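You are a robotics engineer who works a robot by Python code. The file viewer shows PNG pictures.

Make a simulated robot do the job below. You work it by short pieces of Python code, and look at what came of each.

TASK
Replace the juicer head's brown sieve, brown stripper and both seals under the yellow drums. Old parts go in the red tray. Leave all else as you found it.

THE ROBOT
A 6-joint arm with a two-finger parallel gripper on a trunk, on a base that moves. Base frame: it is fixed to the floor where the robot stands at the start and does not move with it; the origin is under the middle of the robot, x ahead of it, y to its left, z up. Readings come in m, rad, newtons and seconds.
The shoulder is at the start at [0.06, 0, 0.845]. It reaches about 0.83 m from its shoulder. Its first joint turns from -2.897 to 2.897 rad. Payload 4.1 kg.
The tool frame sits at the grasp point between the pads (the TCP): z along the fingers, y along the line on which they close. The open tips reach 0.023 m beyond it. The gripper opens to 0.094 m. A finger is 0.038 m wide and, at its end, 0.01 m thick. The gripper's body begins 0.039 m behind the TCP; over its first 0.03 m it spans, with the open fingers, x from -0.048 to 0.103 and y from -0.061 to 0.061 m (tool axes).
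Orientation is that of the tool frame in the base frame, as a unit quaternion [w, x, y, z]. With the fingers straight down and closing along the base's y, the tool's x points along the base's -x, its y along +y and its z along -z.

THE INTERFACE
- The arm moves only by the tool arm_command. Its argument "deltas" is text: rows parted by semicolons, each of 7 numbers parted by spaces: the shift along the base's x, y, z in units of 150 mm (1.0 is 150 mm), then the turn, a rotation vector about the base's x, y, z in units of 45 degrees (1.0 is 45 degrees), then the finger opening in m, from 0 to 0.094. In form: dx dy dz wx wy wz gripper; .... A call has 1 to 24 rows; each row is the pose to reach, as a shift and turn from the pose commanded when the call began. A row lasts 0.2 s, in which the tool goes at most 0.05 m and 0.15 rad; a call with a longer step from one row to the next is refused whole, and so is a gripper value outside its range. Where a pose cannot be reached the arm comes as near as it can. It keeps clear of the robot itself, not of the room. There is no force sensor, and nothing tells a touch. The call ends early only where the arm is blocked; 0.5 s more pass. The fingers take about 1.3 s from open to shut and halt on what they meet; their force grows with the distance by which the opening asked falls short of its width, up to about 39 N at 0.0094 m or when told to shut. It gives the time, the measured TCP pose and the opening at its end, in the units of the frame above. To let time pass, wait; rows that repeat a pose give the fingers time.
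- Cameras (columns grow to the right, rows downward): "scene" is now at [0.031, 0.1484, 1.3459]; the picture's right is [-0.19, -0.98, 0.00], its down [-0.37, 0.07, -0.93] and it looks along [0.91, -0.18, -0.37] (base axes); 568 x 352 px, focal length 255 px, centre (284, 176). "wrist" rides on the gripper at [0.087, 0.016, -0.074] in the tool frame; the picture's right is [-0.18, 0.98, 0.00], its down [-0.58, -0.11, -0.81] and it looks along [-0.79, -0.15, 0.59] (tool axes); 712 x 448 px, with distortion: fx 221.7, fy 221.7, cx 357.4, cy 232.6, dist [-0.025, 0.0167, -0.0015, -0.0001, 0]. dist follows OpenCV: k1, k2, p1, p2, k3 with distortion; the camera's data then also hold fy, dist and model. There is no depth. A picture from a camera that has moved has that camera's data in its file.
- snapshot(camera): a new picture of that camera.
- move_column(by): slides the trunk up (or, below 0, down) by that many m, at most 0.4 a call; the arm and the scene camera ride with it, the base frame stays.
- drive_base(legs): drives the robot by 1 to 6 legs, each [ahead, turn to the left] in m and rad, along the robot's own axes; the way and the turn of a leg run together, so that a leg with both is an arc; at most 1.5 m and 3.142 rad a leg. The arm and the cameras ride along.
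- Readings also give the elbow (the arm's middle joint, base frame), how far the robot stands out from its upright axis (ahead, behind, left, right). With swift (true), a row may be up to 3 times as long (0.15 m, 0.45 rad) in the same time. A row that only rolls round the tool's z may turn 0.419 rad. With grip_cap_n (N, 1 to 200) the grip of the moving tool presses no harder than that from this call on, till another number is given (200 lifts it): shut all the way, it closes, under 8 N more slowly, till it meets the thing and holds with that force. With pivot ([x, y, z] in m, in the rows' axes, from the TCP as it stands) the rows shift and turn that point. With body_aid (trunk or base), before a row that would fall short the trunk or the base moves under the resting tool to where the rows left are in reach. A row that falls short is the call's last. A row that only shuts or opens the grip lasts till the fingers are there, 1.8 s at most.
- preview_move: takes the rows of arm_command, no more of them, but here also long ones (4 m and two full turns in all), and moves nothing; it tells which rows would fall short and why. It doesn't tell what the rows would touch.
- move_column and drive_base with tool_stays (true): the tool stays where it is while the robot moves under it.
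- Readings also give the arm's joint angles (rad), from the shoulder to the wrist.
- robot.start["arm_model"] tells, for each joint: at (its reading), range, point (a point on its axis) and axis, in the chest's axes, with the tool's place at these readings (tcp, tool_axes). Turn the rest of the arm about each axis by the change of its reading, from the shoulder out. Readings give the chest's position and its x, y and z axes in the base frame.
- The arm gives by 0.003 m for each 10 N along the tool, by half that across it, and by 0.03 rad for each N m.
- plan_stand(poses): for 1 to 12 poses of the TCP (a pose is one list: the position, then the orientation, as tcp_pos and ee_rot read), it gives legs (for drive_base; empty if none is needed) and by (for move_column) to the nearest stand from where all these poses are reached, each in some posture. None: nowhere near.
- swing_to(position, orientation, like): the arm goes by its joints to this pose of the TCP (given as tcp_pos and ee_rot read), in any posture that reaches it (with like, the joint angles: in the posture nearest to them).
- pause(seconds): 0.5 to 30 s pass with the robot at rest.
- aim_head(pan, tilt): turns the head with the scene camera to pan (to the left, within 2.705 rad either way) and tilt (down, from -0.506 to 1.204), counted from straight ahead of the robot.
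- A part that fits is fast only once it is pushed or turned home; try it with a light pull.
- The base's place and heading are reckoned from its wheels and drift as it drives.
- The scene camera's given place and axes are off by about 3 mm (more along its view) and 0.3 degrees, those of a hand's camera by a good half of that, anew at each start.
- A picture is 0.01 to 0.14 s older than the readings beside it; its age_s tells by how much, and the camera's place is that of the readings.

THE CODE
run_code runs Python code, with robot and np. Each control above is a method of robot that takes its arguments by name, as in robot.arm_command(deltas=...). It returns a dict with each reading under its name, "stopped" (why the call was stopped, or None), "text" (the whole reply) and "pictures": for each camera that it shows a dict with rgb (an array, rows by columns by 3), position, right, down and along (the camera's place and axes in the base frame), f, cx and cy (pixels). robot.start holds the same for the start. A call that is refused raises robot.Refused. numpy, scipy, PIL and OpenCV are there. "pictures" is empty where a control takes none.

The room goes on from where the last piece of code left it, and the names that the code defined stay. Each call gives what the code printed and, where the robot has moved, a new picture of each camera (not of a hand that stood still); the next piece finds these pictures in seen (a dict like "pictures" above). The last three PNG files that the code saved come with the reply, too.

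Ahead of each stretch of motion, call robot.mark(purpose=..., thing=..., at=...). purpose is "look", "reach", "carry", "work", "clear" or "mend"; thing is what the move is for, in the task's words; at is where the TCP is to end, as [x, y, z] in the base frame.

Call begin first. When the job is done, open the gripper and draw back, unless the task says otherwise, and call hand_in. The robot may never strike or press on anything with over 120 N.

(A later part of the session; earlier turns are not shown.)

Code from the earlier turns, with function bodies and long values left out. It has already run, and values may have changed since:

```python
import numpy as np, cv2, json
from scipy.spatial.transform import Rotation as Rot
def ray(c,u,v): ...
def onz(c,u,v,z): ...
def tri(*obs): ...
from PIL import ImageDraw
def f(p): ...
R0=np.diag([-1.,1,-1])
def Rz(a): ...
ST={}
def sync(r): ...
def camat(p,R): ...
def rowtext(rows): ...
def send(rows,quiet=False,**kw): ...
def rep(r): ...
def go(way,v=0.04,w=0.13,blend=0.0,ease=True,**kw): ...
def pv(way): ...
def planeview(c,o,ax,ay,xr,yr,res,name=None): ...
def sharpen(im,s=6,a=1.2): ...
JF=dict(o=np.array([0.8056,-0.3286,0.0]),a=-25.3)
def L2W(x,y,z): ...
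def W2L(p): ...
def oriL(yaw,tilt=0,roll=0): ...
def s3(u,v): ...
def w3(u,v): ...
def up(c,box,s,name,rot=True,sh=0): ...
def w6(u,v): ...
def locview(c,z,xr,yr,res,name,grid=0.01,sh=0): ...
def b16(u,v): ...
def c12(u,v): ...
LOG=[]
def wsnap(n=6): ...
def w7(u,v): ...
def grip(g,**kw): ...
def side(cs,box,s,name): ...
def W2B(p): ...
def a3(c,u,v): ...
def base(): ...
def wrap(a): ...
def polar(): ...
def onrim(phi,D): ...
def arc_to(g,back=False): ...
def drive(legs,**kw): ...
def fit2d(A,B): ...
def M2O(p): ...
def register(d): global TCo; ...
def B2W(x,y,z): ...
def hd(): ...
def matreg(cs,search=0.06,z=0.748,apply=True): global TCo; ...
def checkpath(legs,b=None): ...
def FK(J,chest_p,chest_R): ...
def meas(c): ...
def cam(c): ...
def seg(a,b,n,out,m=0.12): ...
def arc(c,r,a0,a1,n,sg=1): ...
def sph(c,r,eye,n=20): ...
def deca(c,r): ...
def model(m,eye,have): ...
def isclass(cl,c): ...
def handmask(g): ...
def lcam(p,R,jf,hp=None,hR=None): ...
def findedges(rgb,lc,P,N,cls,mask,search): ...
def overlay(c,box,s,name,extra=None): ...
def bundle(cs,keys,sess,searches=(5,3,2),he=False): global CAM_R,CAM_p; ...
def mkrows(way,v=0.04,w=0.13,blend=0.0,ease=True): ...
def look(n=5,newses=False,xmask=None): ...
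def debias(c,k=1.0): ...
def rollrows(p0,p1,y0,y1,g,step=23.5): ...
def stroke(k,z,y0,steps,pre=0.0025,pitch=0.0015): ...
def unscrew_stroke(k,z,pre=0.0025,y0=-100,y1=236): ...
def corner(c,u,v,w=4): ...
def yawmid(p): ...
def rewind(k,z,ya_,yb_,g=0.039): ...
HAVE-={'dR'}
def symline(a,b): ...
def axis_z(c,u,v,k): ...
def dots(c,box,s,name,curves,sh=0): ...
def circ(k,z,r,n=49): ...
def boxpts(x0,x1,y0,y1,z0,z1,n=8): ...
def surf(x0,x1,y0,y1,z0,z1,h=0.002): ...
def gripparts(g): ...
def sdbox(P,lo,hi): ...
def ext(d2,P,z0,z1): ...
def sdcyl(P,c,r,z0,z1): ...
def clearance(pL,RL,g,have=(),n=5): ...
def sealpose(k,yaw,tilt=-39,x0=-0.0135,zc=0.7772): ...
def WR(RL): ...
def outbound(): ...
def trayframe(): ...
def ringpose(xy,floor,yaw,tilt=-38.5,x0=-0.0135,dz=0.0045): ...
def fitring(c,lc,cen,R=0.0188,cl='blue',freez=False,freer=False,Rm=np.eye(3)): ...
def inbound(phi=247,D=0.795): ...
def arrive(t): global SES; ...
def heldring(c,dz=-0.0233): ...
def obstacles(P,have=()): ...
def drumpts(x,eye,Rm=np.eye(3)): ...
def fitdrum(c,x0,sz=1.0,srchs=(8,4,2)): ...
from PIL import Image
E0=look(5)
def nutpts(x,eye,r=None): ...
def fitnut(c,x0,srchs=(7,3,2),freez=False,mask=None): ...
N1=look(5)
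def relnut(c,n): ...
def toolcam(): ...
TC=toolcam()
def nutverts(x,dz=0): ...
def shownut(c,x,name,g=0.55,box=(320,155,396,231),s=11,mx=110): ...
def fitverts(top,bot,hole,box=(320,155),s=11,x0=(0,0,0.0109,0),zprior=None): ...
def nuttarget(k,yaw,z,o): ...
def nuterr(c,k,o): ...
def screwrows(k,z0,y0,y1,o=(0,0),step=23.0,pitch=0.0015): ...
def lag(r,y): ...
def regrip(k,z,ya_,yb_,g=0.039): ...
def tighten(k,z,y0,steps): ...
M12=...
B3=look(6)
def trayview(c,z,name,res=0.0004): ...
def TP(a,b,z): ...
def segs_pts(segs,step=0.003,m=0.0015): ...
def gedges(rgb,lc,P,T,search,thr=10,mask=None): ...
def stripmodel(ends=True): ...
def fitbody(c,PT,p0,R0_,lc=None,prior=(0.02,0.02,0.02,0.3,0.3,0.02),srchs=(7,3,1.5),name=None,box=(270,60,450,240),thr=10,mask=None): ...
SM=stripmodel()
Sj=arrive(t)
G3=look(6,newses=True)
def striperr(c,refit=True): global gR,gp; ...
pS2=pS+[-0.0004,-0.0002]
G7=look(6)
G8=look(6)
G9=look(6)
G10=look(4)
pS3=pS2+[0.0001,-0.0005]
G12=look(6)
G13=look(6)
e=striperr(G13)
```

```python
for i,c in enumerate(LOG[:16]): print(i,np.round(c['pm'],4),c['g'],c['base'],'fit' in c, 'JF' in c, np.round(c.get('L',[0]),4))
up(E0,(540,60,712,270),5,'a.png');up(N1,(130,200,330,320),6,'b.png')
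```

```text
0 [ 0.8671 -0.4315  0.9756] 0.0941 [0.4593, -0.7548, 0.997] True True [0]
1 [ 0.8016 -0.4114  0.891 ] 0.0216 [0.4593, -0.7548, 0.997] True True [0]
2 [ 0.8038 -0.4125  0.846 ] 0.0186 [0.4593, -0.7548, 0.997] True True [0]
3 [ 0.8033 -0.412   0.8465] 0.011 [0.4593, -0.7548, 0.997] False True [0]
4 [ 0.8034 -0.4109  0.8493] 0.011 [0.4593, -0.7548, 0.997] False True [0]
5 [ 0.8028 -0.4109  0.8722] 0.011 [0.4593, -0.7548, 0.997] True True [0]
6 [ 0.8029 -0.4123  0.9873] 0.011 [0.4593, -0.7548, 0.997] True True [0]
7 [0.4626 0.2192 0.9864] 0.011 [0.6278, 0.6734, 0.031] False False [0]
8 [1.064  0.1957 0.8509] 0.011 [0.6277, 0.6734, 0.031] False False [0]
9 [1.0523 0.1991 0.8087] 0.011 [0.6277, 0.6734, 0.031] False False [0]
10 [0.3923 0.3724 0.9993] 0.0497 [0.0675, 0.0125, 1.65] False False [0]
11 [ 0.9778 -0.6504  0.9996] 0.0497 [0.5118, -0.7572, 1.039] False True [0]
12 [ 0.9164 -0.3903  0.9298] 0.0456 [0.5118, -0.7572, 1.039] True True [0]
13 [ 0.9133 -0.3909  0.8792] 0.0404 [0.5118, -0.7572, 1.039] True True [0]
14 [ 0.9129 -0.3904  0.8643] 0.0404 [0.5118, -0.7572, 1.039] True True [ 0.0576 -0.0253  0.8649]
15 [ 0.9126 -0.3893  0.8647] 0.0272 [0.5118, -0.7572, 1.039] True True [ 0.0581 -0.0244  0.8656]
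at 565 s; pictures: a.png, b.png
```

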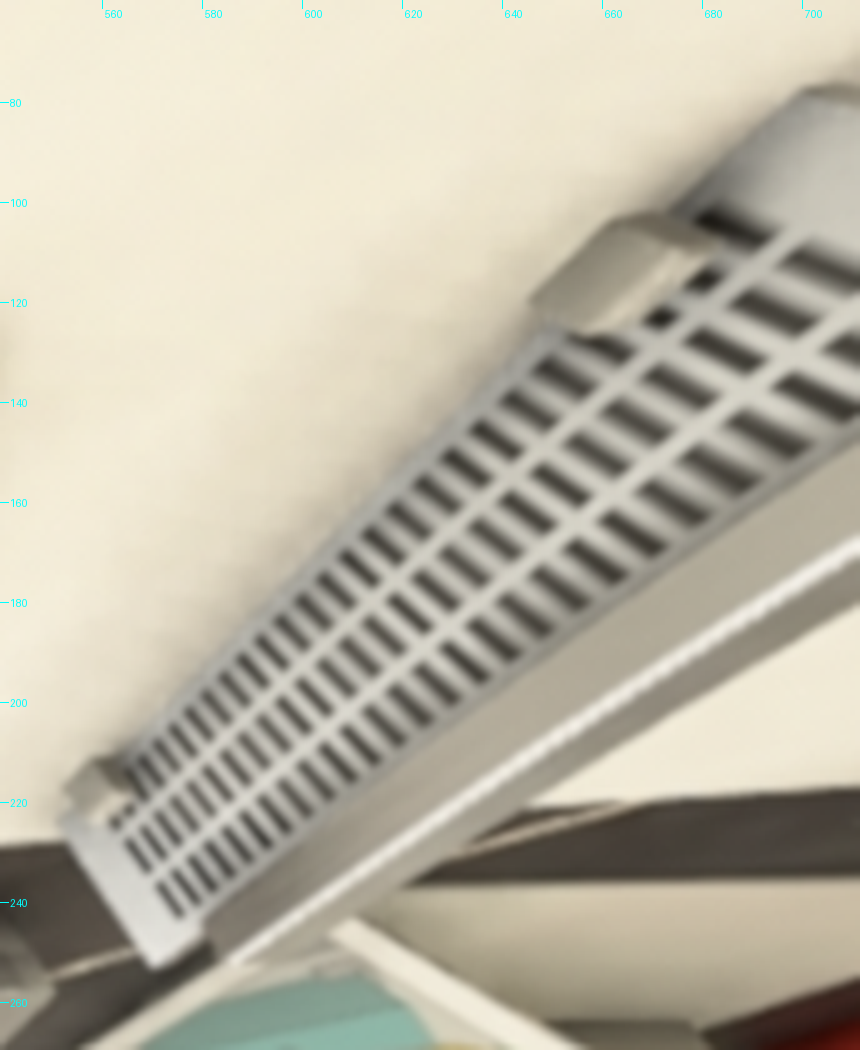

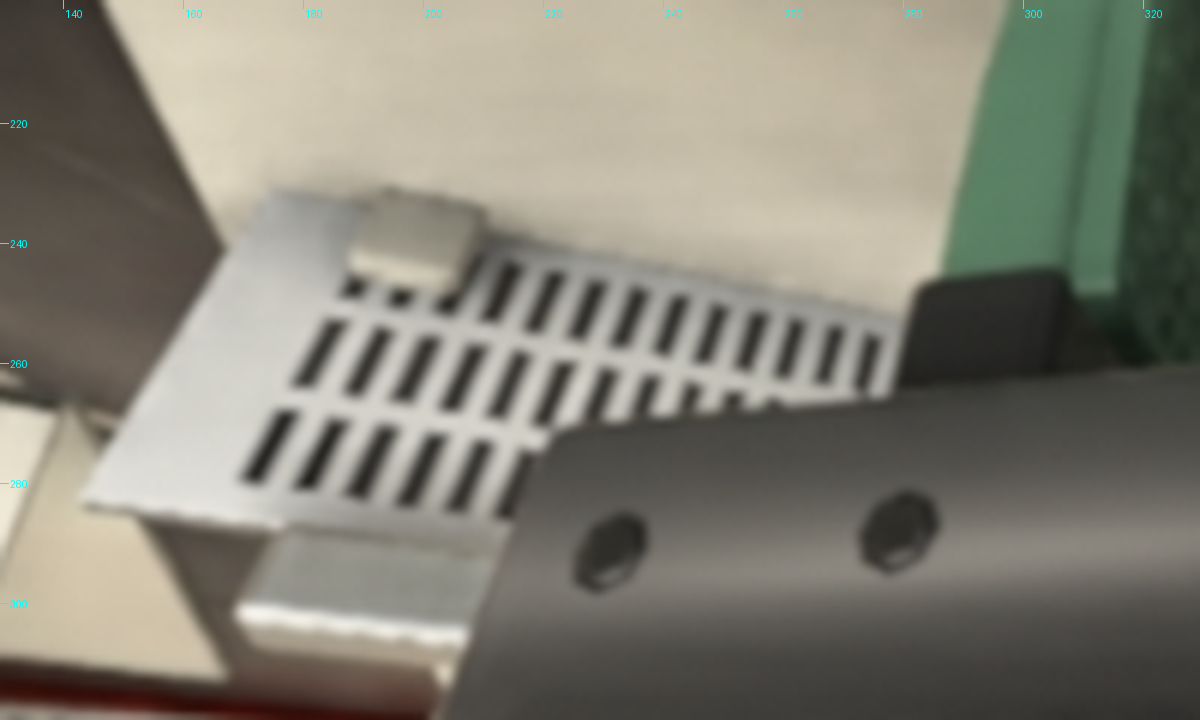

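```python
side([LOG[1],LOG[3]],(230,0,490,280),2.8,'a.png');side([LOG[5],LOG[6]],(230,0,490,280),2.8,'b.png')
for i in (0,1,2,5,6):
    c=LOG[i];p,R=c['fit'];jf=c['JF'];print(i,jf,np.round(Rz(jf['a']).T@(p-jf['o'])*1000,1),np.round(Rot.from_matrix(Rz(jf['a']).T@R@R0.T).as_euler('ZYX',degrees=True),2),c.get('have'))
```

```text
0 {'o': array([ 0.8047, -0.3291,  0.    ]), 'a': np.float64(-25.230862961950518)} [100.  -65.2 975.9] [179.84  -0.16   0.04] {'kL', 'sR', 'dL', 'kR', 'dR'}
1 {'o': array([ 0.8047, -0.3291,  0.    ]), 'a': np.float64(-25.230862961950518)} [ 32.4 -76.7 890.6] [179.94   0.06   0.15] {'kL', 'sR', 'dL', 'kR', 'dR'}
2 {'o': array([ 0.8036, -0.3283,  0.    ]), 'a': np.float64(-25.276107149715227)} [ 35.5 -76.2 846.7] [179.97   0.07   0.08] {'kL', 'sR', 'dL', 'kR', 'dR'}
5 {'o': array([ 0.8047, -0.3291,  0.    ]), 'a': np.float64(-25.230862961950518)} [ 33.4 -74.4 872.3] [179.98   0.1    0.17] {'kL', 'sR', 'dL', 'kR', 'dR'}
6 {'o': array([ 0.8047, -0.3291,  0.    ]), 'a': np.float64(-25.230862961950518)} [ 34.2 -75.6 986.7] [179.96   0.14   0.21] {'kL', 'sR', 'dL', 'kR', 'dR'}
at 565 s; pictures: a.png, b.png
```

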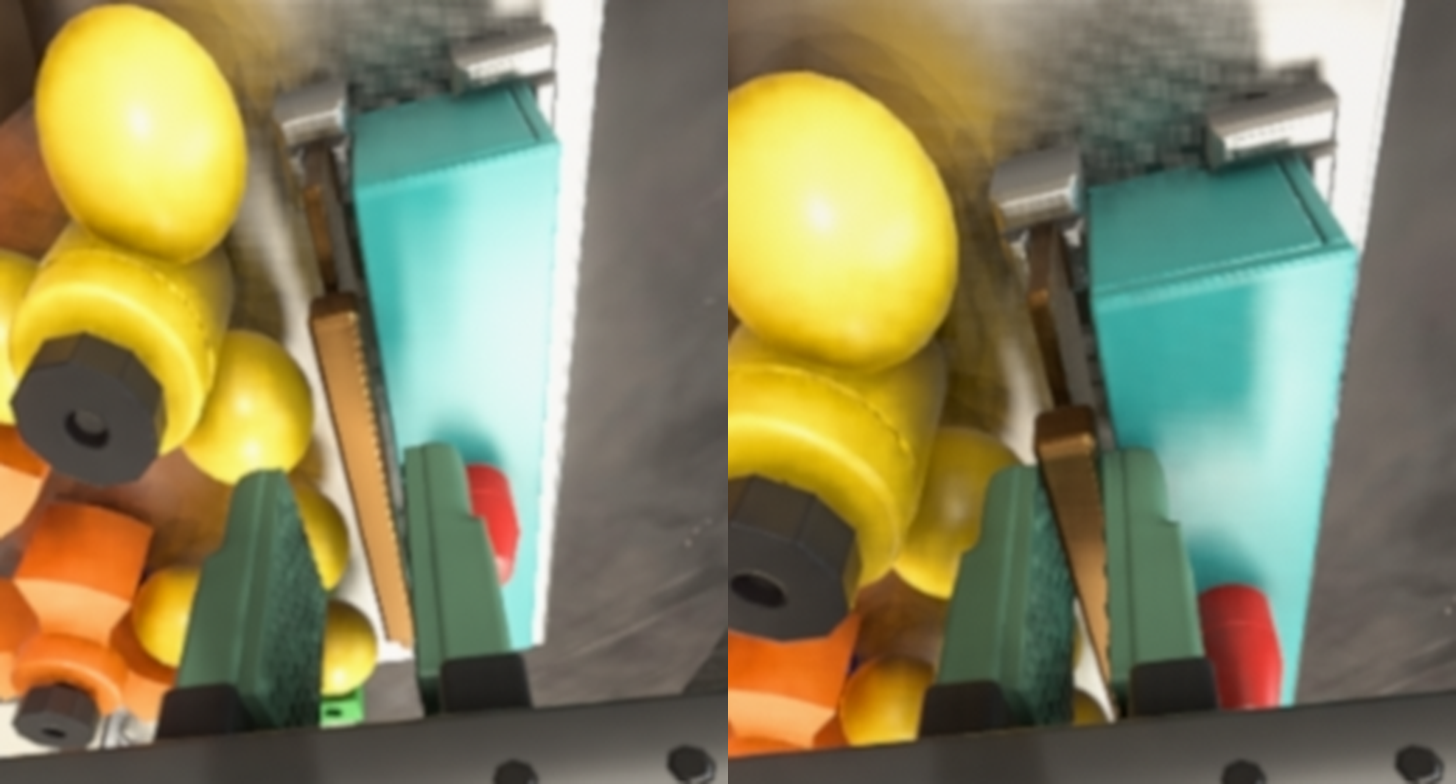

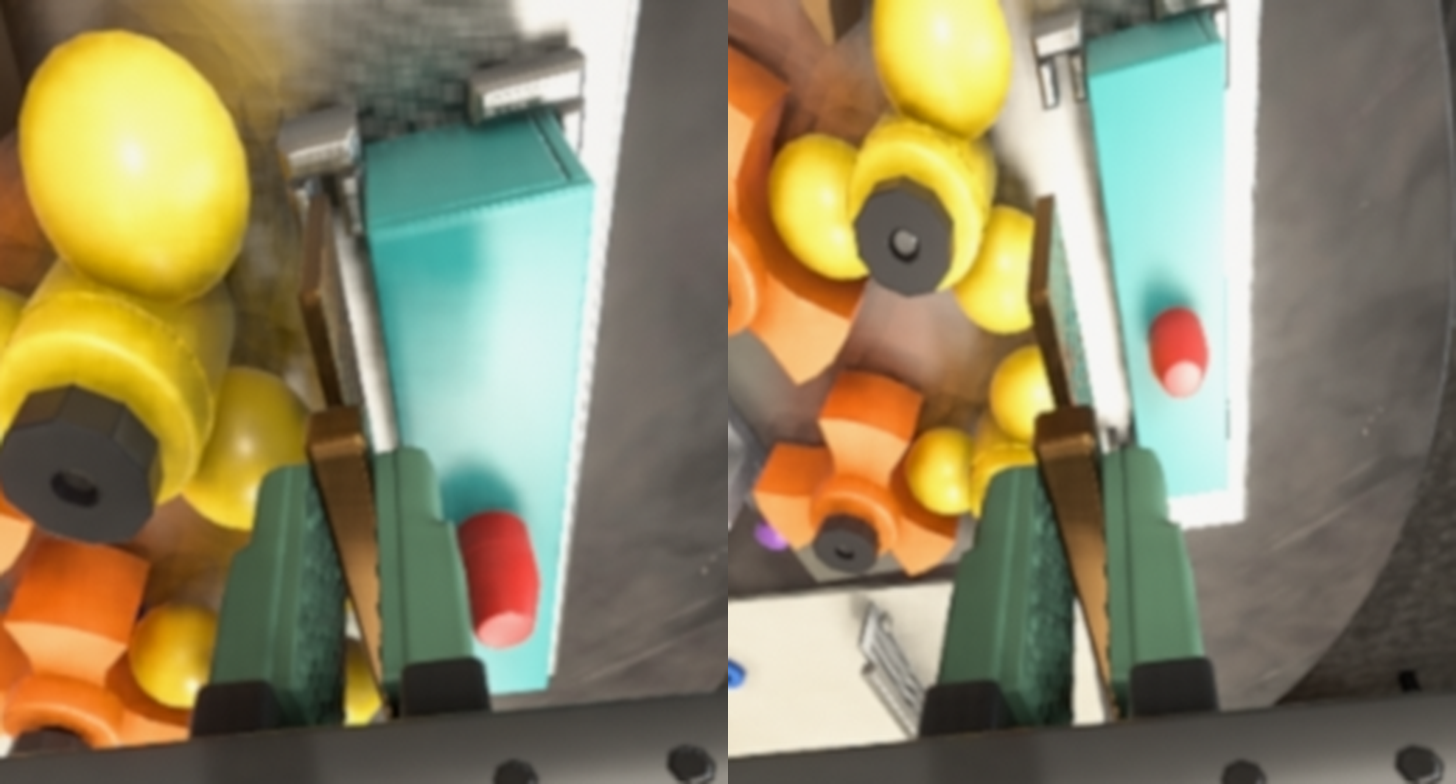

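```python
up(LOG[6],(320,0,400,100),10,'a.png',sh=0.6);up(LOG[5],(315,25,385,115),11,'b.png',sh=0.6);up(LOG[6],(320,90,400,190),10,'c.png',sh=0.6)
```

```text
at 565 s; pictures: a.png, b.png, c.png
```

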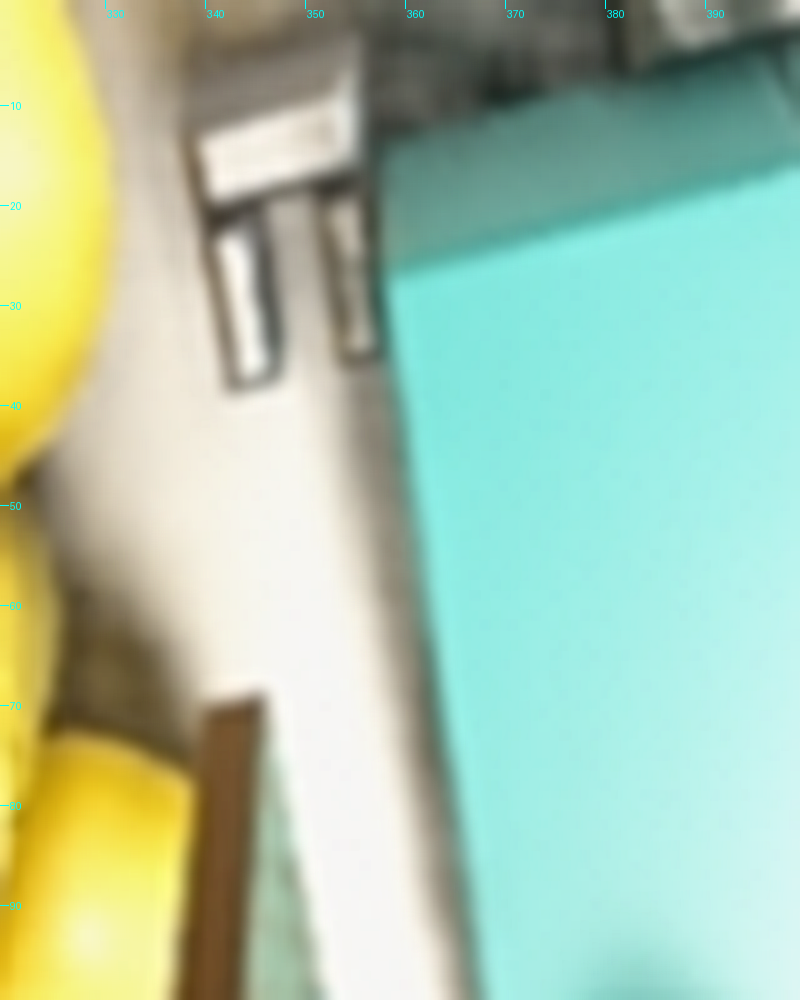

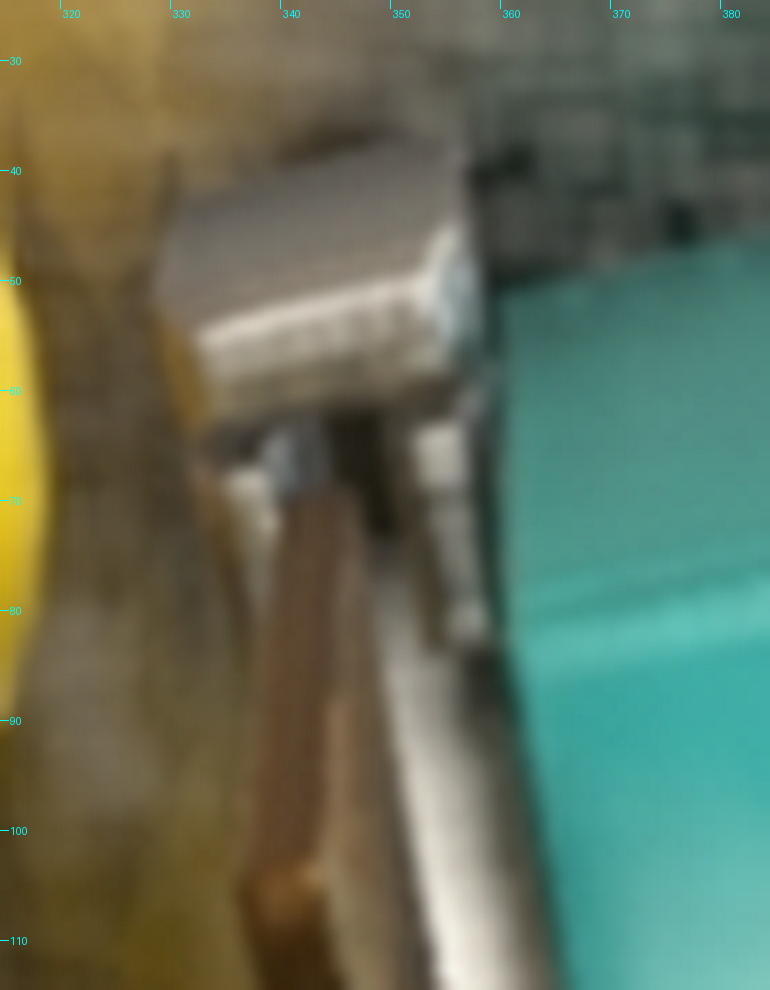

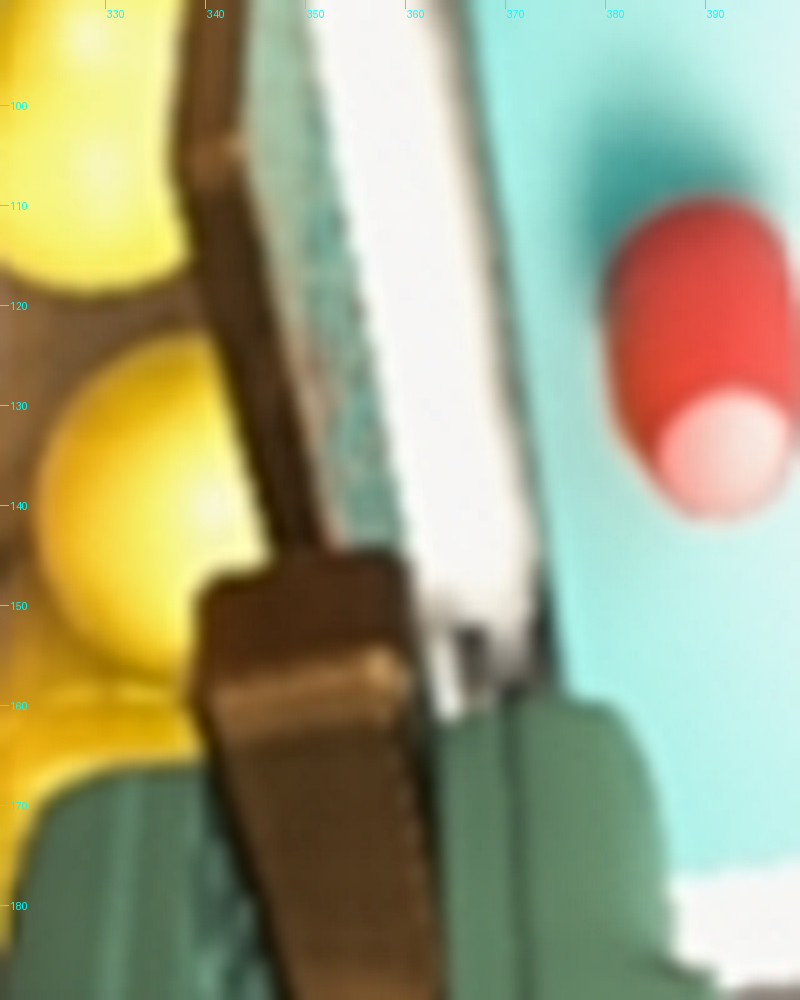

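```python
for i in (1,2,3,4,5,6):
    c=LOG[i];c.setdefault('have',{'kL','sR','dL','kR','dR'});c.setdefault('ses',0);c['JF']=LOG[1]['JF']
    m=np.zeros((448,712),bool)
    if i>=3: m[60:280,330:372]=True
    c['xmask']=m
    bundle([c],[],[],searches=(5,3,2));p,R=c['fit'];jf=c['JF'];c['L']=Rz(jf['a']).T@(p-jf['o']);c['E']=Rot.from_matrix(Rz(jf['a']).T@R@R0.T).as_euler('ZYX',degrees=True);print(i,np.round(c['L']*1000,1),np.round(c['E'],2))
LC=lambda c:lcam(*c['fit'],c['JF'])
l5,l6=LC(LOG[5]),LC(LOG[6])
f5=lambda a,b:(l5,315+a/11-0.5,25+b/11-0.5);f6=lambda a,b:(l6,320+a/10-0.5,b/10-0.5)
print('front piece end',tri(f5(468,640),f6(362,358)))
print('block top near L',tri(f5(200,335),f6(200,140)));print('block top near R',tri(f5(435,275),f6(345,97)));print('block far L',tri(f5(205,425),f6(210,205)))
def locv(c,z,xr,yr,res):
    d=LC(c);d['rgb']=c['rgb'];im=planeview(d,np.array([0,0,z]),np.array([1.,0,0]),np.array([0,1.,0]),xr,yr,res)
    im=Image.fromarray(sharpen(im,6,0.6));dr=ImageDraw.Draw(im)
    for x in np.arange(np.ceil(xr[0]/0.005)*0.005,xr[1],0.005):
        u=(x-xr[0])/res;dr.text((u-6,2),'%d'%round(x*1000),fill=(0,255,255))
        for y in np.arange(np.ceil(yr[0]/0.005)*0.005,yr[1],0.005):
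            v=(yr[1]-y)/res;dr.ellipse([u-1,v-1,u+1,v+1],fill=(255,0,255));dr.text((2,v-5),'%d'%round(y*1000),fill=(0,255,255))
    return np.array(im)
zs=0.790
ims=[locv(c,zs,(0.056,0.096),(-0.091,-0.061),0.00008) for c in (LOG[6],LOG[5],G3,B3,G9,M12)]
Image.fromarray(np.vstack([np.hstack(ims[:3]),np.hstack(ims[3:])])).save('a.png')
```

```text
pts [161] median res px 0.23 pose corr [[-0.2, -0.3, -0.2, -0.6, 0.1, -0.4]]
1 [ 32.4 -76.7 890.7] [179.94   0.03   0.17]
pts [125] median res px 0.23 pose corr [[-0.2, 0.9, 0.4, -0.1, 0.5, -0.8]]
2 [ 34.1 -75.7 846.7] [179.92   0.05   0.11]
pts [127] median res px 0.19 pose corr [[0.0, 0.0, 0.2, 0.0, 0.3, 0.2]]
3 [ 33.7 -75.2 847.1] [179.95  -0.03   0.35]
pts [123] median res px 0.24 pose corr [[-0.4, -0.4, 0.0, -0.2, 0.4, 0.4]]
4 [ 33.5 -75.5 849.4] [179.93   0.07   0.22]
pts [132] median res px 0.19 pose corr [[0.2, -0.4, 0.3, -0.0, 0.2, 0.8]]
5 [ 33.4 -74.4 872.3] [179.97   0.08   0.18]
pts [165] median res px 0.22 pose corr [[0.5, 0.3, -0.2, 0.0, -0.3, 0.1]]
6 [ 34.3 -75.6 986.8] [179.96   0.13   0.22]
front piece end (array([ 0.0679, -0.0805,  0.7904]), [1.640807236087241e-05, 1.6408072360854606e-05])
block top near L (array([ 0.0852, -0.0696,  0.7937]), [0.0001642842447352088, 0.00016428424473522636])
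block top near R (array([ 0.086 , -0.0824,  0.7965]), [0.0001635924951089585, 0.00016359249510897024])
block far L (array([ 0.0812, -0.0691,  0.7932]), [0.00020732980479799265, 0.0002073298047980111])
at 565 s; pictures: a.png
```

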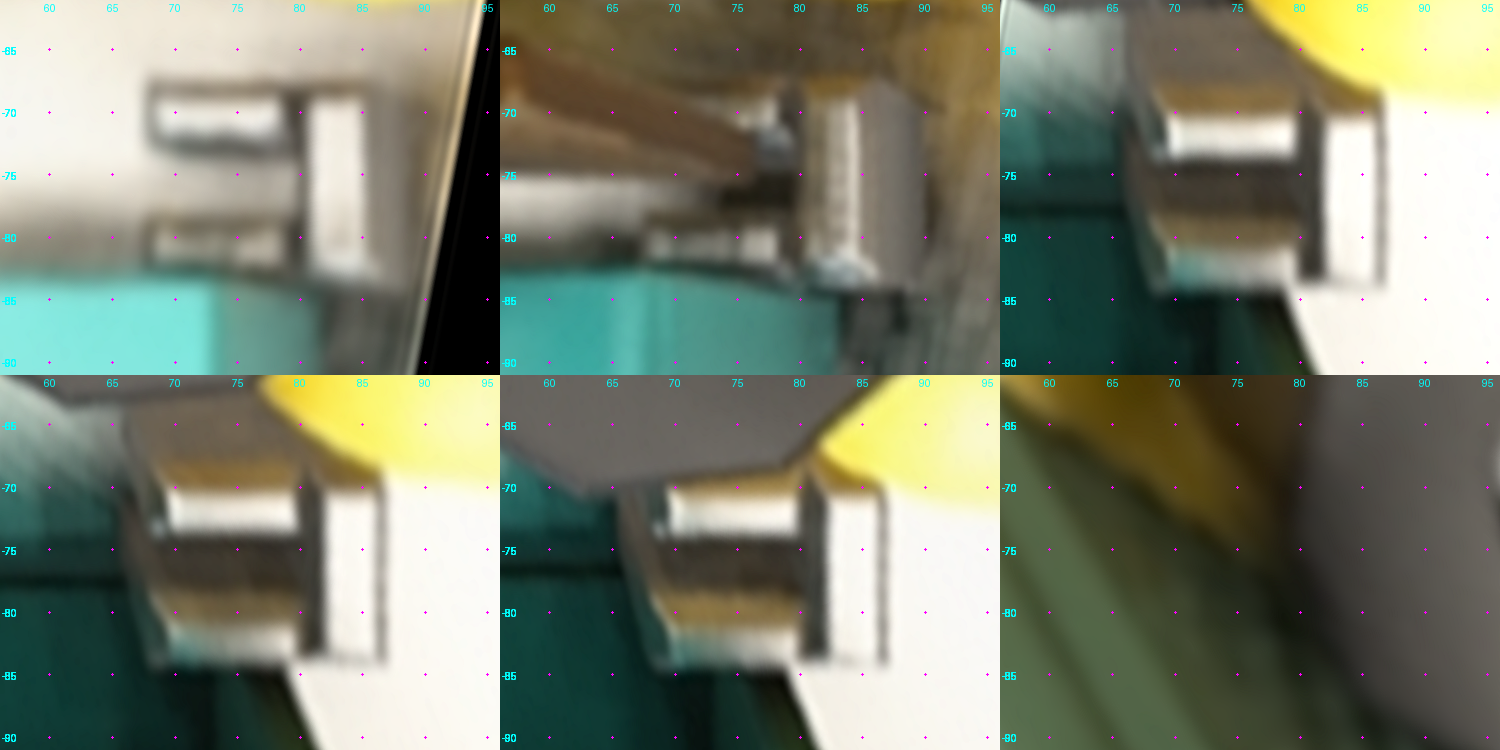

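```python
def tz(u,v,z): 
    o,d=ray(TC,u,v);return o+d*(z-o[2])/d[2]
def tx(u,v,x): 
    o,d=ray(TC,u,v);return o+d*(x-o[0])/d[0]
print('bottom corner',tz(320+23.5-0.5,69.6,0.0737),tz(320+23.5-0.5,69.6,0.0715))
print('frame top corner',tx(340.2,105.0,0.0458),tx(340.2,105.0,0.0465))
for x_ in (0.0253,0.0263,0.0273): print('bar',tx(349.3,145.0,x_),tx(349.5,157.5,x_))
# new sieve on the mat, in the local frame
o=[(LC(E0),540+a/5-0.5,60+b/5-0.5) for a,b in ((58,820),(155,968),(203,925),(232,962))]
n_=[(LC(N1),130+a/6-0.5,200+b/6-0.5) for a,b in ((272,188),(80,503),(290,527),(237,608))]
for a,b in zip(o,n_): print(tri(a,b))
print(onz(LC(E0),700.1,77.1,0.746))
def sievemodel(hlS=0.0795,H=0.055,hb=0.060,bh=0.010):
    S=[]
    for sy in (-1,1):
        for sx in (-1,1): S+=[((sx*hlS,sy*0.002,bh),(sx*hlS,sy*0.002,H)),((sx*hb,sy*0.002,bh),(sx*hlS,sy*0.002,bh)),((sx*hb,sy*0.005,0),(sx*hb,sy*0.005,bh))]
        S+=[((-hb,sy*0.005,0),(hb,sy*0.005,0)),((-hlS,sy*0.002,H),(hlS,sy*0.002,H))]
    for sx in (-1,1): S+=[((sx*hb,-0.005,0),(sx*hb,0.005,0)),((sx*hlS,-0.002,H),(sx*hlS,0.002,H))]
    return segs_pts(S,step=0.003,m=0.001)
Psv=sievemodel()[0]
d=dict(TC);d['rgb']=LOG[6]['rgb'];dots(d,(315,55,395,205),7,'a.png',[(Psv+[-0.0337,0,0.0187],(255,0,255))])
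dots(LOG[1],(315,30,395,250),5,'b.png',[(Psv*[1,1,-1]+[0,-0.0756,0.8284],(255,0,255))])
```

```text
bottom corner [ 0.0453 -0.0003  0.0737] [ 0.046  -0.      0.0715]
frame top corner [0.0458 0.0004 0.0287] [0.0465 0.0006 0.027 ]
bar [0.0253 0.     0.0295] [0.0253 0.0004 0.0186]
bar [0.0263 0.0003 0.0279] [0.0263 0.0006 0.0171]
bar [0.0273 0.0005 0.0262] [0.0273 0.0009 0.0157]
(array([-0.1996,  0.1334,  0.748 ]), [6.500985239757948e-05, 6.500985239749607e-05])
(array([-0.2001,  0.1325,  0.7923]), [0.000271549328423871, 0.0002715493284240004])
(array([-0.2209,  0.1305,  0.7932]), [0.00043179666318673114, 0.0004317966631866741])
(array([-0.2192,  0.1322,  0.802 ]), [0.00027814142995931547, 0.0002781414299592196])
[-0.3565  0.1463  0.746 ]
at 565 s; pictures: a.png, b.png
```

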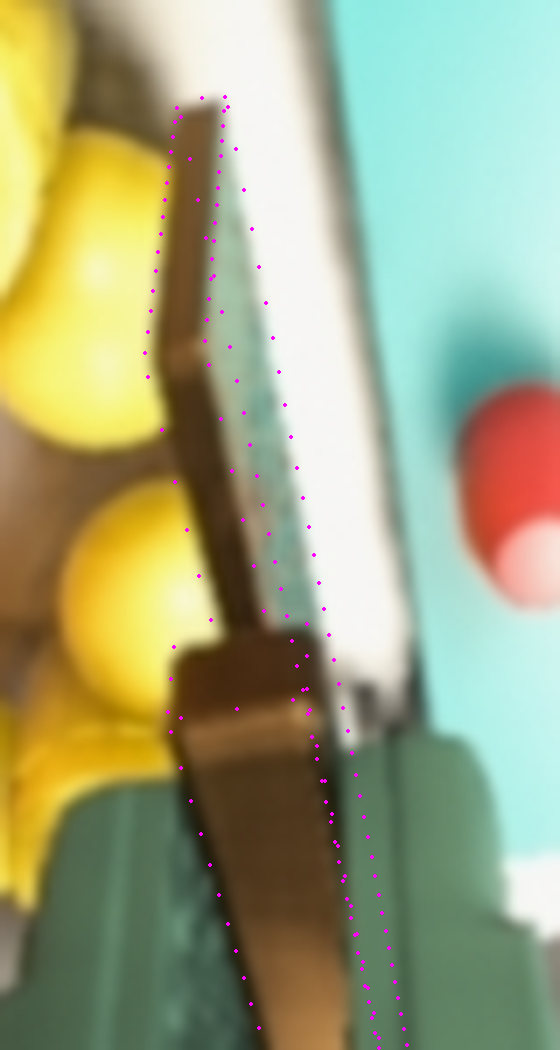

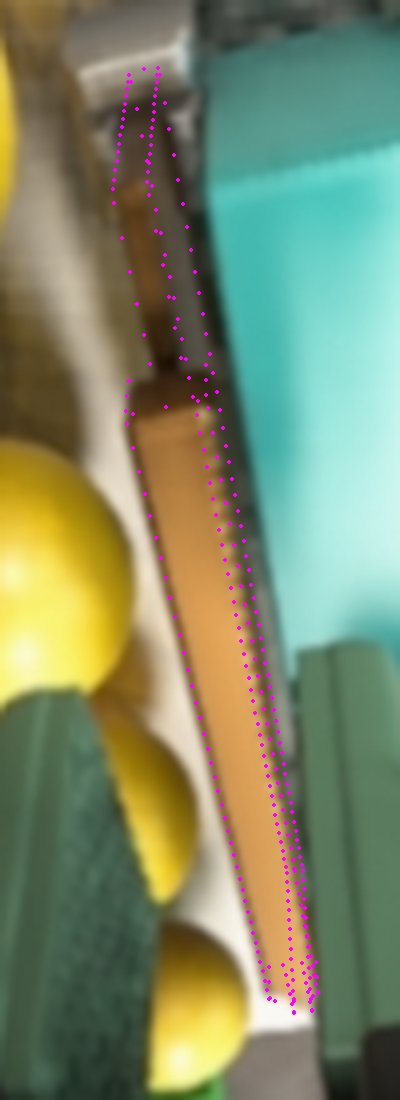

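```python
robot.mark(purpose='clear',thing='new green stripper',at=[float(x) for x in L2W(*pS3,0.88)])
r=send([(ST['p'],ST['R'],0.083)],quiet=True)
r=go([(L2W(*pS3,0.862),oriL(0),0.083)],v=0.02,quiet=True,ease=False)
HAVE.add('sN')
G14=look(6)
sp,sR=fitbody(G14,SM,(0.0043,0,G14['L'][2]-0.8126),np.eye(3),name='a.png')
print('stripper top centre, local mm',np.round((G14['L']+Rz(-JF['a'])@G14['fit'][1]@sp)*1000,2))
dj=dict(Sj);Rj=Rz(JF['a']);aS=-4.5
dots(dj,(160,150,235,195),14,'b.png',[((Psv*[1,1,-1])@(Rj@Rz(aS)).T+L2W(-0.278,0.142,0.801),(255,0,255))])
pv([(L2W(0.0,0.0,0.92),oriL(60)),(L2W(-0.2,0.11,0.91),oriL(150)),(L2W(-0.2446,0.139,0.87),oriL(175.5)),(L2W(-0.2446,0.139,0.82),oriL(175.5))])
```

```text
pts [92] median res px 0.23 pose corr [[-0.6, 0.4, -0.1, -0.0, -0.4, 0.2]]
  TCP local mm [133.8 -11.1 863.9] cmd [133.1 -12.7 862. ] yaw/-tilt/roll [0.02 0.16 0.36] w 0.0834
  body n 133 / 151 res 0.12 p mm [ 4.93 -1.13 50.89] rot [-0.01 -0.68 -0.37]
stripper top centre, local mm [128.74 -11.92 812.99]
every row is in reach
at 567 s; pictures: scene, wrist, a.png, b.png
```

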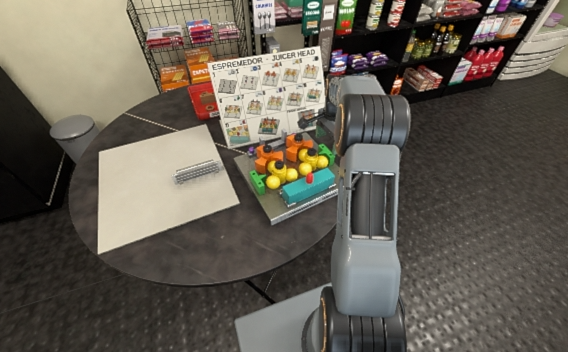

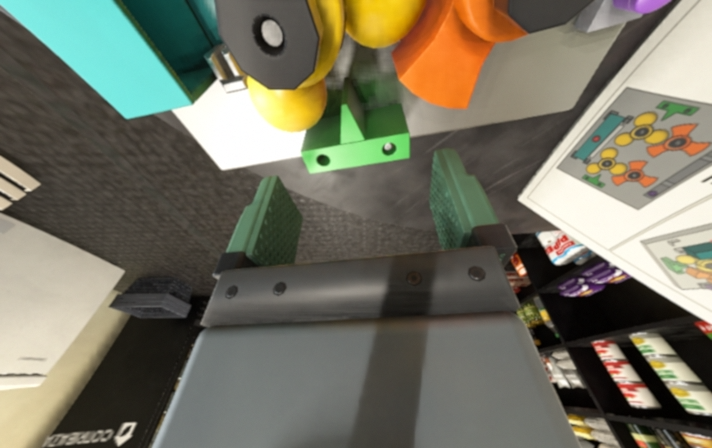

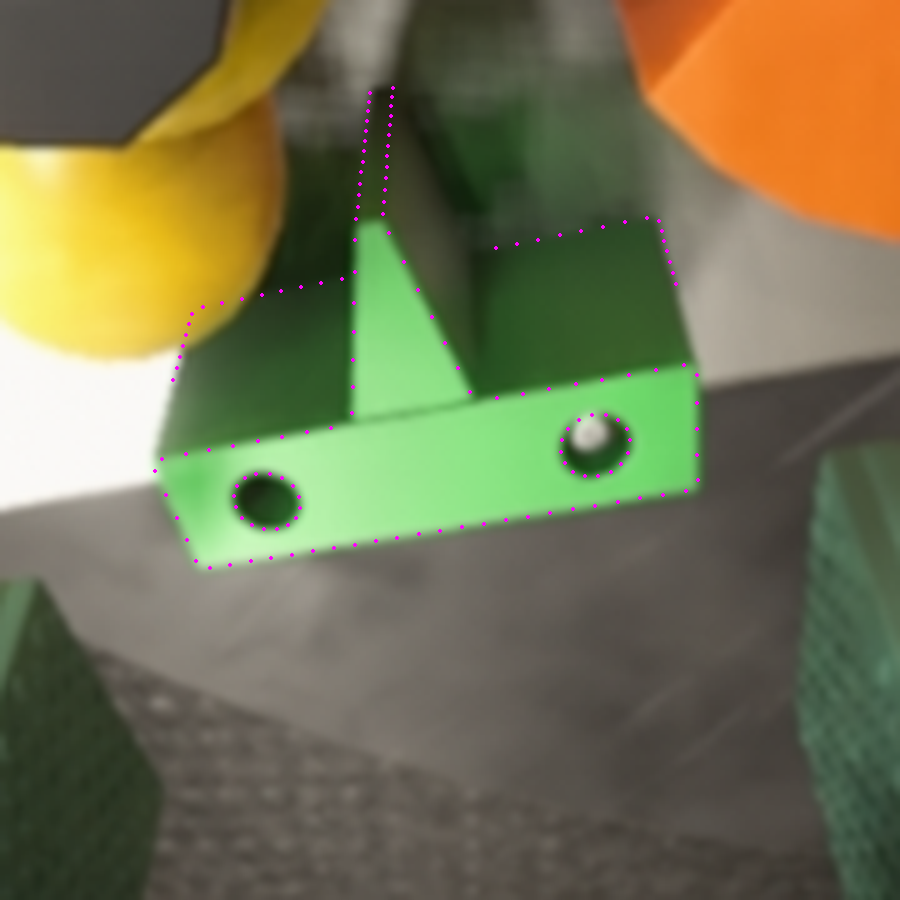

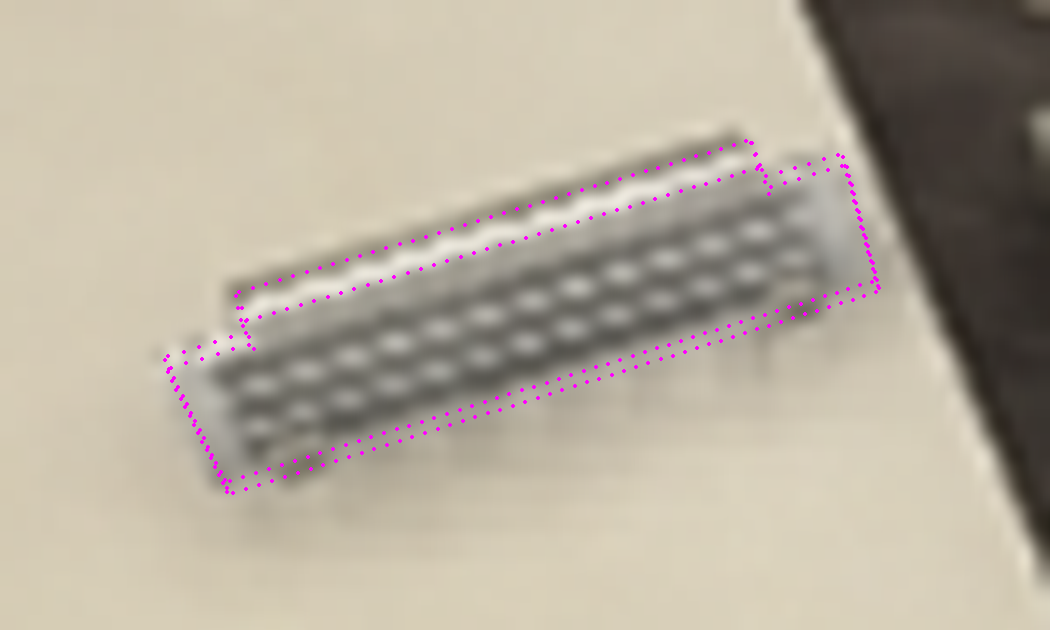

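```python
robot.mark(purpose='reach',thing='new grey sieve',at=[float(x) for x in L2W(-0.2446,0.140,0.820)])
way=[(L2W(0.125,-0.012,0.915),oriL(12),0.075),(L2W(-0.08,0.03,0.925),oriL(95),0.05),(L2W(-0.2446,0.138,0.905),oriL(165),0.028),(L2W(-0.2446,0.140,0.852),oriL(175.5),0.026)]
r=go(way,v=0.035,w=0.14,blend=0.02)
V0=look(6)
def sieveedges(hlS=0.079,H=0.055,hb=0.059,bh=0.010,t=0.0019,far=True):
    S=[((hlS,-t,bh),(hlS,-t,H)),((hlS,t,bh),(hlS,t,H)),((hlS,-t,H),(hlS,t,H)),((hb+0.004,-t,bh),(hlS,-t,bh)),((0.03,t,H),(hlS,t,H)),((hb,-0.005,0),(hb,-0.005,bh)),((hb,0.005,0),(hb,0.005,bh)),
       ((-hb if far else -0.01,-0.005,0),(hb,-0.005,0)),((hb,-0.004,bh),(hb,0.004,bh))]
    if far: S+=[((-hb,0.005,0),(hb,0.005,0)),((-hb,-0.004,0),(-hb,0.004,0))]
    return segs_pts(S,step=0.002,m=0.001)
d=dict(TC);d['rgb']=V0['rgb']
dots(d,(300,20,420,280),4,'a.png',[(sieveedges()[0]+[-0.0335,0,V0['L'][2]-0.801],(255,0,255))])
up(V0,(300,20,420,280),4,'b.png')
```

```text
t 573.2 tcp [ 0.8652 -0.1232  0.8514] err mm [-0.6 -0.3 -0.6] rot err deg [-0.08  0.14  0.13] w 0.0259 J [-0.295, 1.045, 0.0, 0.757, 0.002, 1.342, -1.354] chest z 0.9436
Traceback (most recent call last):
  File "code162", line 5, in <module>
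    V0=look(6)
  File "code42", line 39, in look
    else: bundle([c],[],[],searches=(4,2))
          ~~~~~~^^^^^^^^^^^^^^^^^^^^^^^^^^
  File "code41", line 111, in bundle
    r0=res(x);J=np.stack([(res(x+np.eye(len(x))[k]*0.05)-r0)/0.05 if (he or k<len(x)-6) else 0*r0 for k in range(len(x))],1)
  File "code41", line 108, in res
    return np.concatenate(out)
           ~~~~~~~~~~~~~~^^^^^
ValueError: need at least one array to concatenate
at 573 s; pictures: scene, wrist
```

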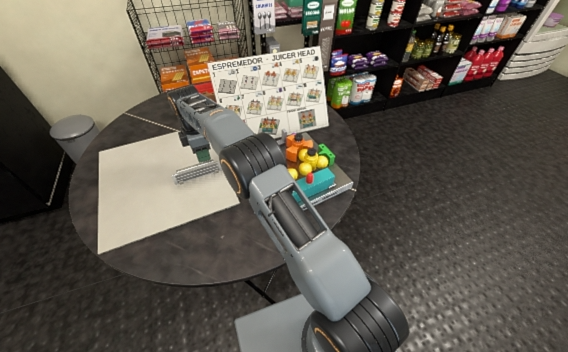

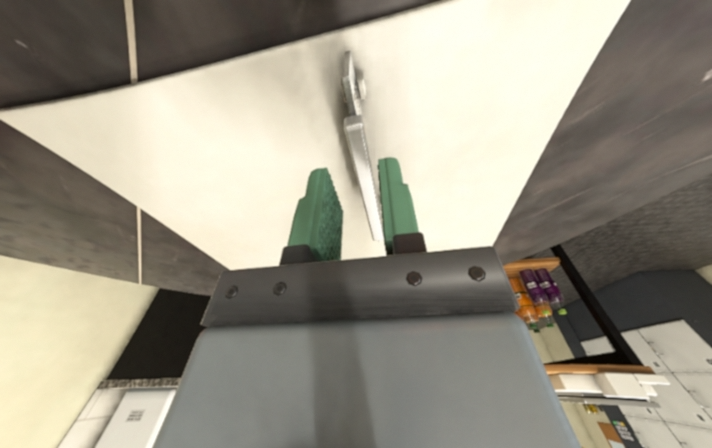

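```python
def look0(n=8):
    c=wsnap(n);c['JF']=dict(JF);c['fit']=meas(c);p,R=c['fit'];c['L']=W2L(p);c['E']=Rot.from_matrix(Rz(JF['a']).T@R@R0.T).as_euler('ZYX',degrees=True)
    print('  TCP local mm',np.round(c['L']*1000,1),'cmd',np.round(W2L(ST['p'])*1000,1),np.round(c['E'],2),'w',c['g']);return c
V0=look0()
def sieveedges(hlS=0.079,H=0.055,hb=0.059,bh=0.010,t=0.0019,far=True):
    S=[((hlS,-t,bh),(hlS,-t,H)),((hlS,t,bh),(hlS,t,H)),((hlS,-t,H),(hlS,t,H)),((hb+0.004,-t,bh),(hlS,-t,bh)),((0.03,t,H),(hlS,t,H)),((hb,-0.005,0),(hb,-0.005,bh)),((hb,0.005,0),(hb,0.005,bh)),
       ((-hb if far else -0.01,-0.005,0),(hb,-0.005,0)),((hb,-0.004,bh),(hb,0.004,bh))]
    if far: S+=[((-hb,0.005,0),(hb,0.005,0)),((-hb,-0.004,0),(-hb,0.004,0))]
    return segs_pts(S,step=0.002,m=0.001)
d=dict(TC);d['rgb']=V0['rgb']
a=dots(d,(320,40,400,150),8,None,[(sieveedges()[0]+[-0.0335,0,V0['L'][2]-0.801],(255,0,255))]);b=dots(d,(320,140,400,250),8,None,[(sieveedges()[0]+[-0.0335,0,V0['L'][2]-0.801],(255,0,255))])
Image.fromarray(np.hstack([a,b])).save('a.png')
up(V0,(320,40,400,150),9,'b.png',sh=0.5);up(V0,(330,150,410,255),9,'c.png',sh=0.5)
```

```text
TCP local mm [-245.6  139.4  851.1] cmd [-244.6  140.   852. ] [175.65  -0.08   0.17] w 0.0259
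at 573 s; pictures: a.png, b.png, c.png
```

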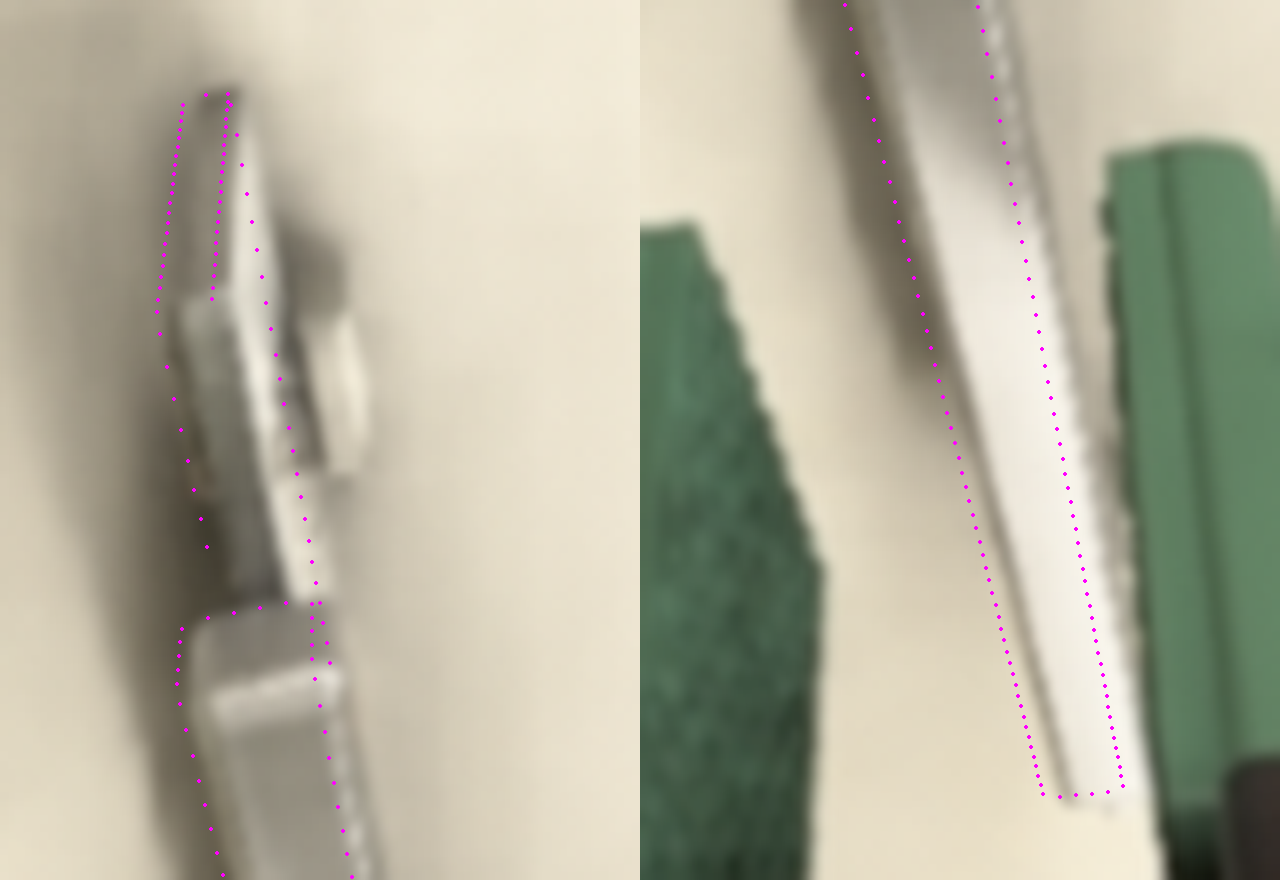

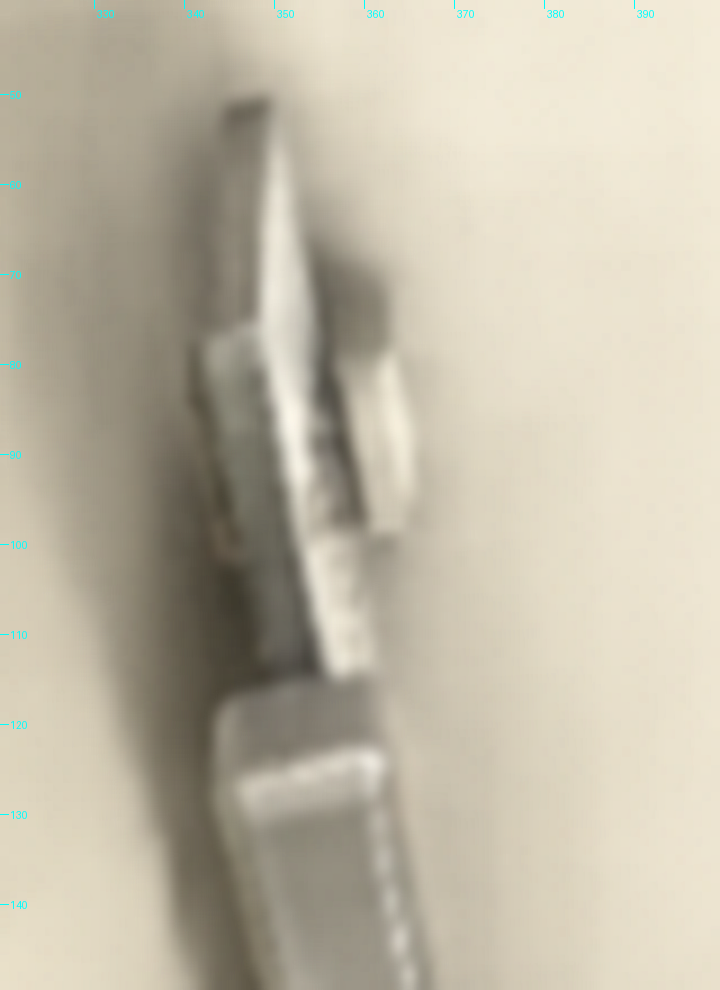

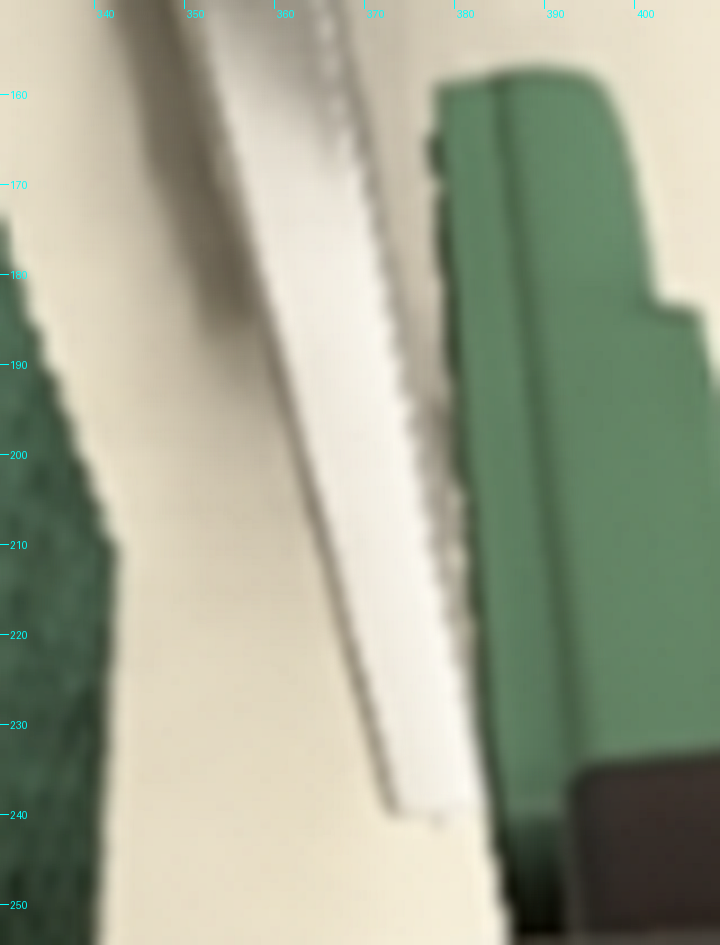

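```python
SE=sieveedges(hb=0.0593);SEh=sieveedges(hb=0.0593,far=False)
pr=(0.02,0.02,0.02,0.5,1.5,0.02)
vp,vR=fitbody(V0,SE,(-0.0335,0.0015,0.0501),Rot.from_rotvec([0,0,np.radians(-0.4)]).as_matrix(),prior=pr,srchs=(3,2,1.5),thr=8,name='a.png',box=(310,40,410,250))
print('new bar top z',V0['L'][2]-vp[2])
op,oR=fitbody(LOG[1],SE,(-0.0324,-0.001,0.0623),np.eye(3),prior=pr,srchs=(3,2,1.5),thr=8,name='b.png',box=(310,30,410,250))
print('old bar top local',LOG[1]['L']+Rz(-LOG[1]['JF']['a'])@LOG[1]['fit'][1]@op)
for i in (3,5,6): hp_,hR_=fitbody(LOG[i],SEh,(-0.0337,0,0.0187),np.eye(3),prior=pr,srchs=(3,2,1.5),thr=8)
```

```text
body n 206 / 212 res 0.33 p mm [-30.27   2.71  41.55] rot [ 0.13 -1.61 -0.7 ]
new bar top z 0.8095836352784092
  body n 192 / 212 res 0.19 p mm [-30.68  -1.11  56.96] rot [-0.31  0.09  0.19]
old bar top local [ 0.0017 -0.0757  0.8337]
  body n 116 / 124 res 0.41 p mm [-27.81   1.56   9.22] rot [ 0.96 -0.01  0.3 ]
  body n 121 / 124 res 0.27 p mm [-32.97   1.11  17.8 ] rot [ 1.4   0.01 -0.26]
  body n 120 / 124 res 0.24 p mm [-34.4   -1.03  19.71] rot [0.04 0.06 0.5 ]
at 573 s; pictures: a.png, b.png
```

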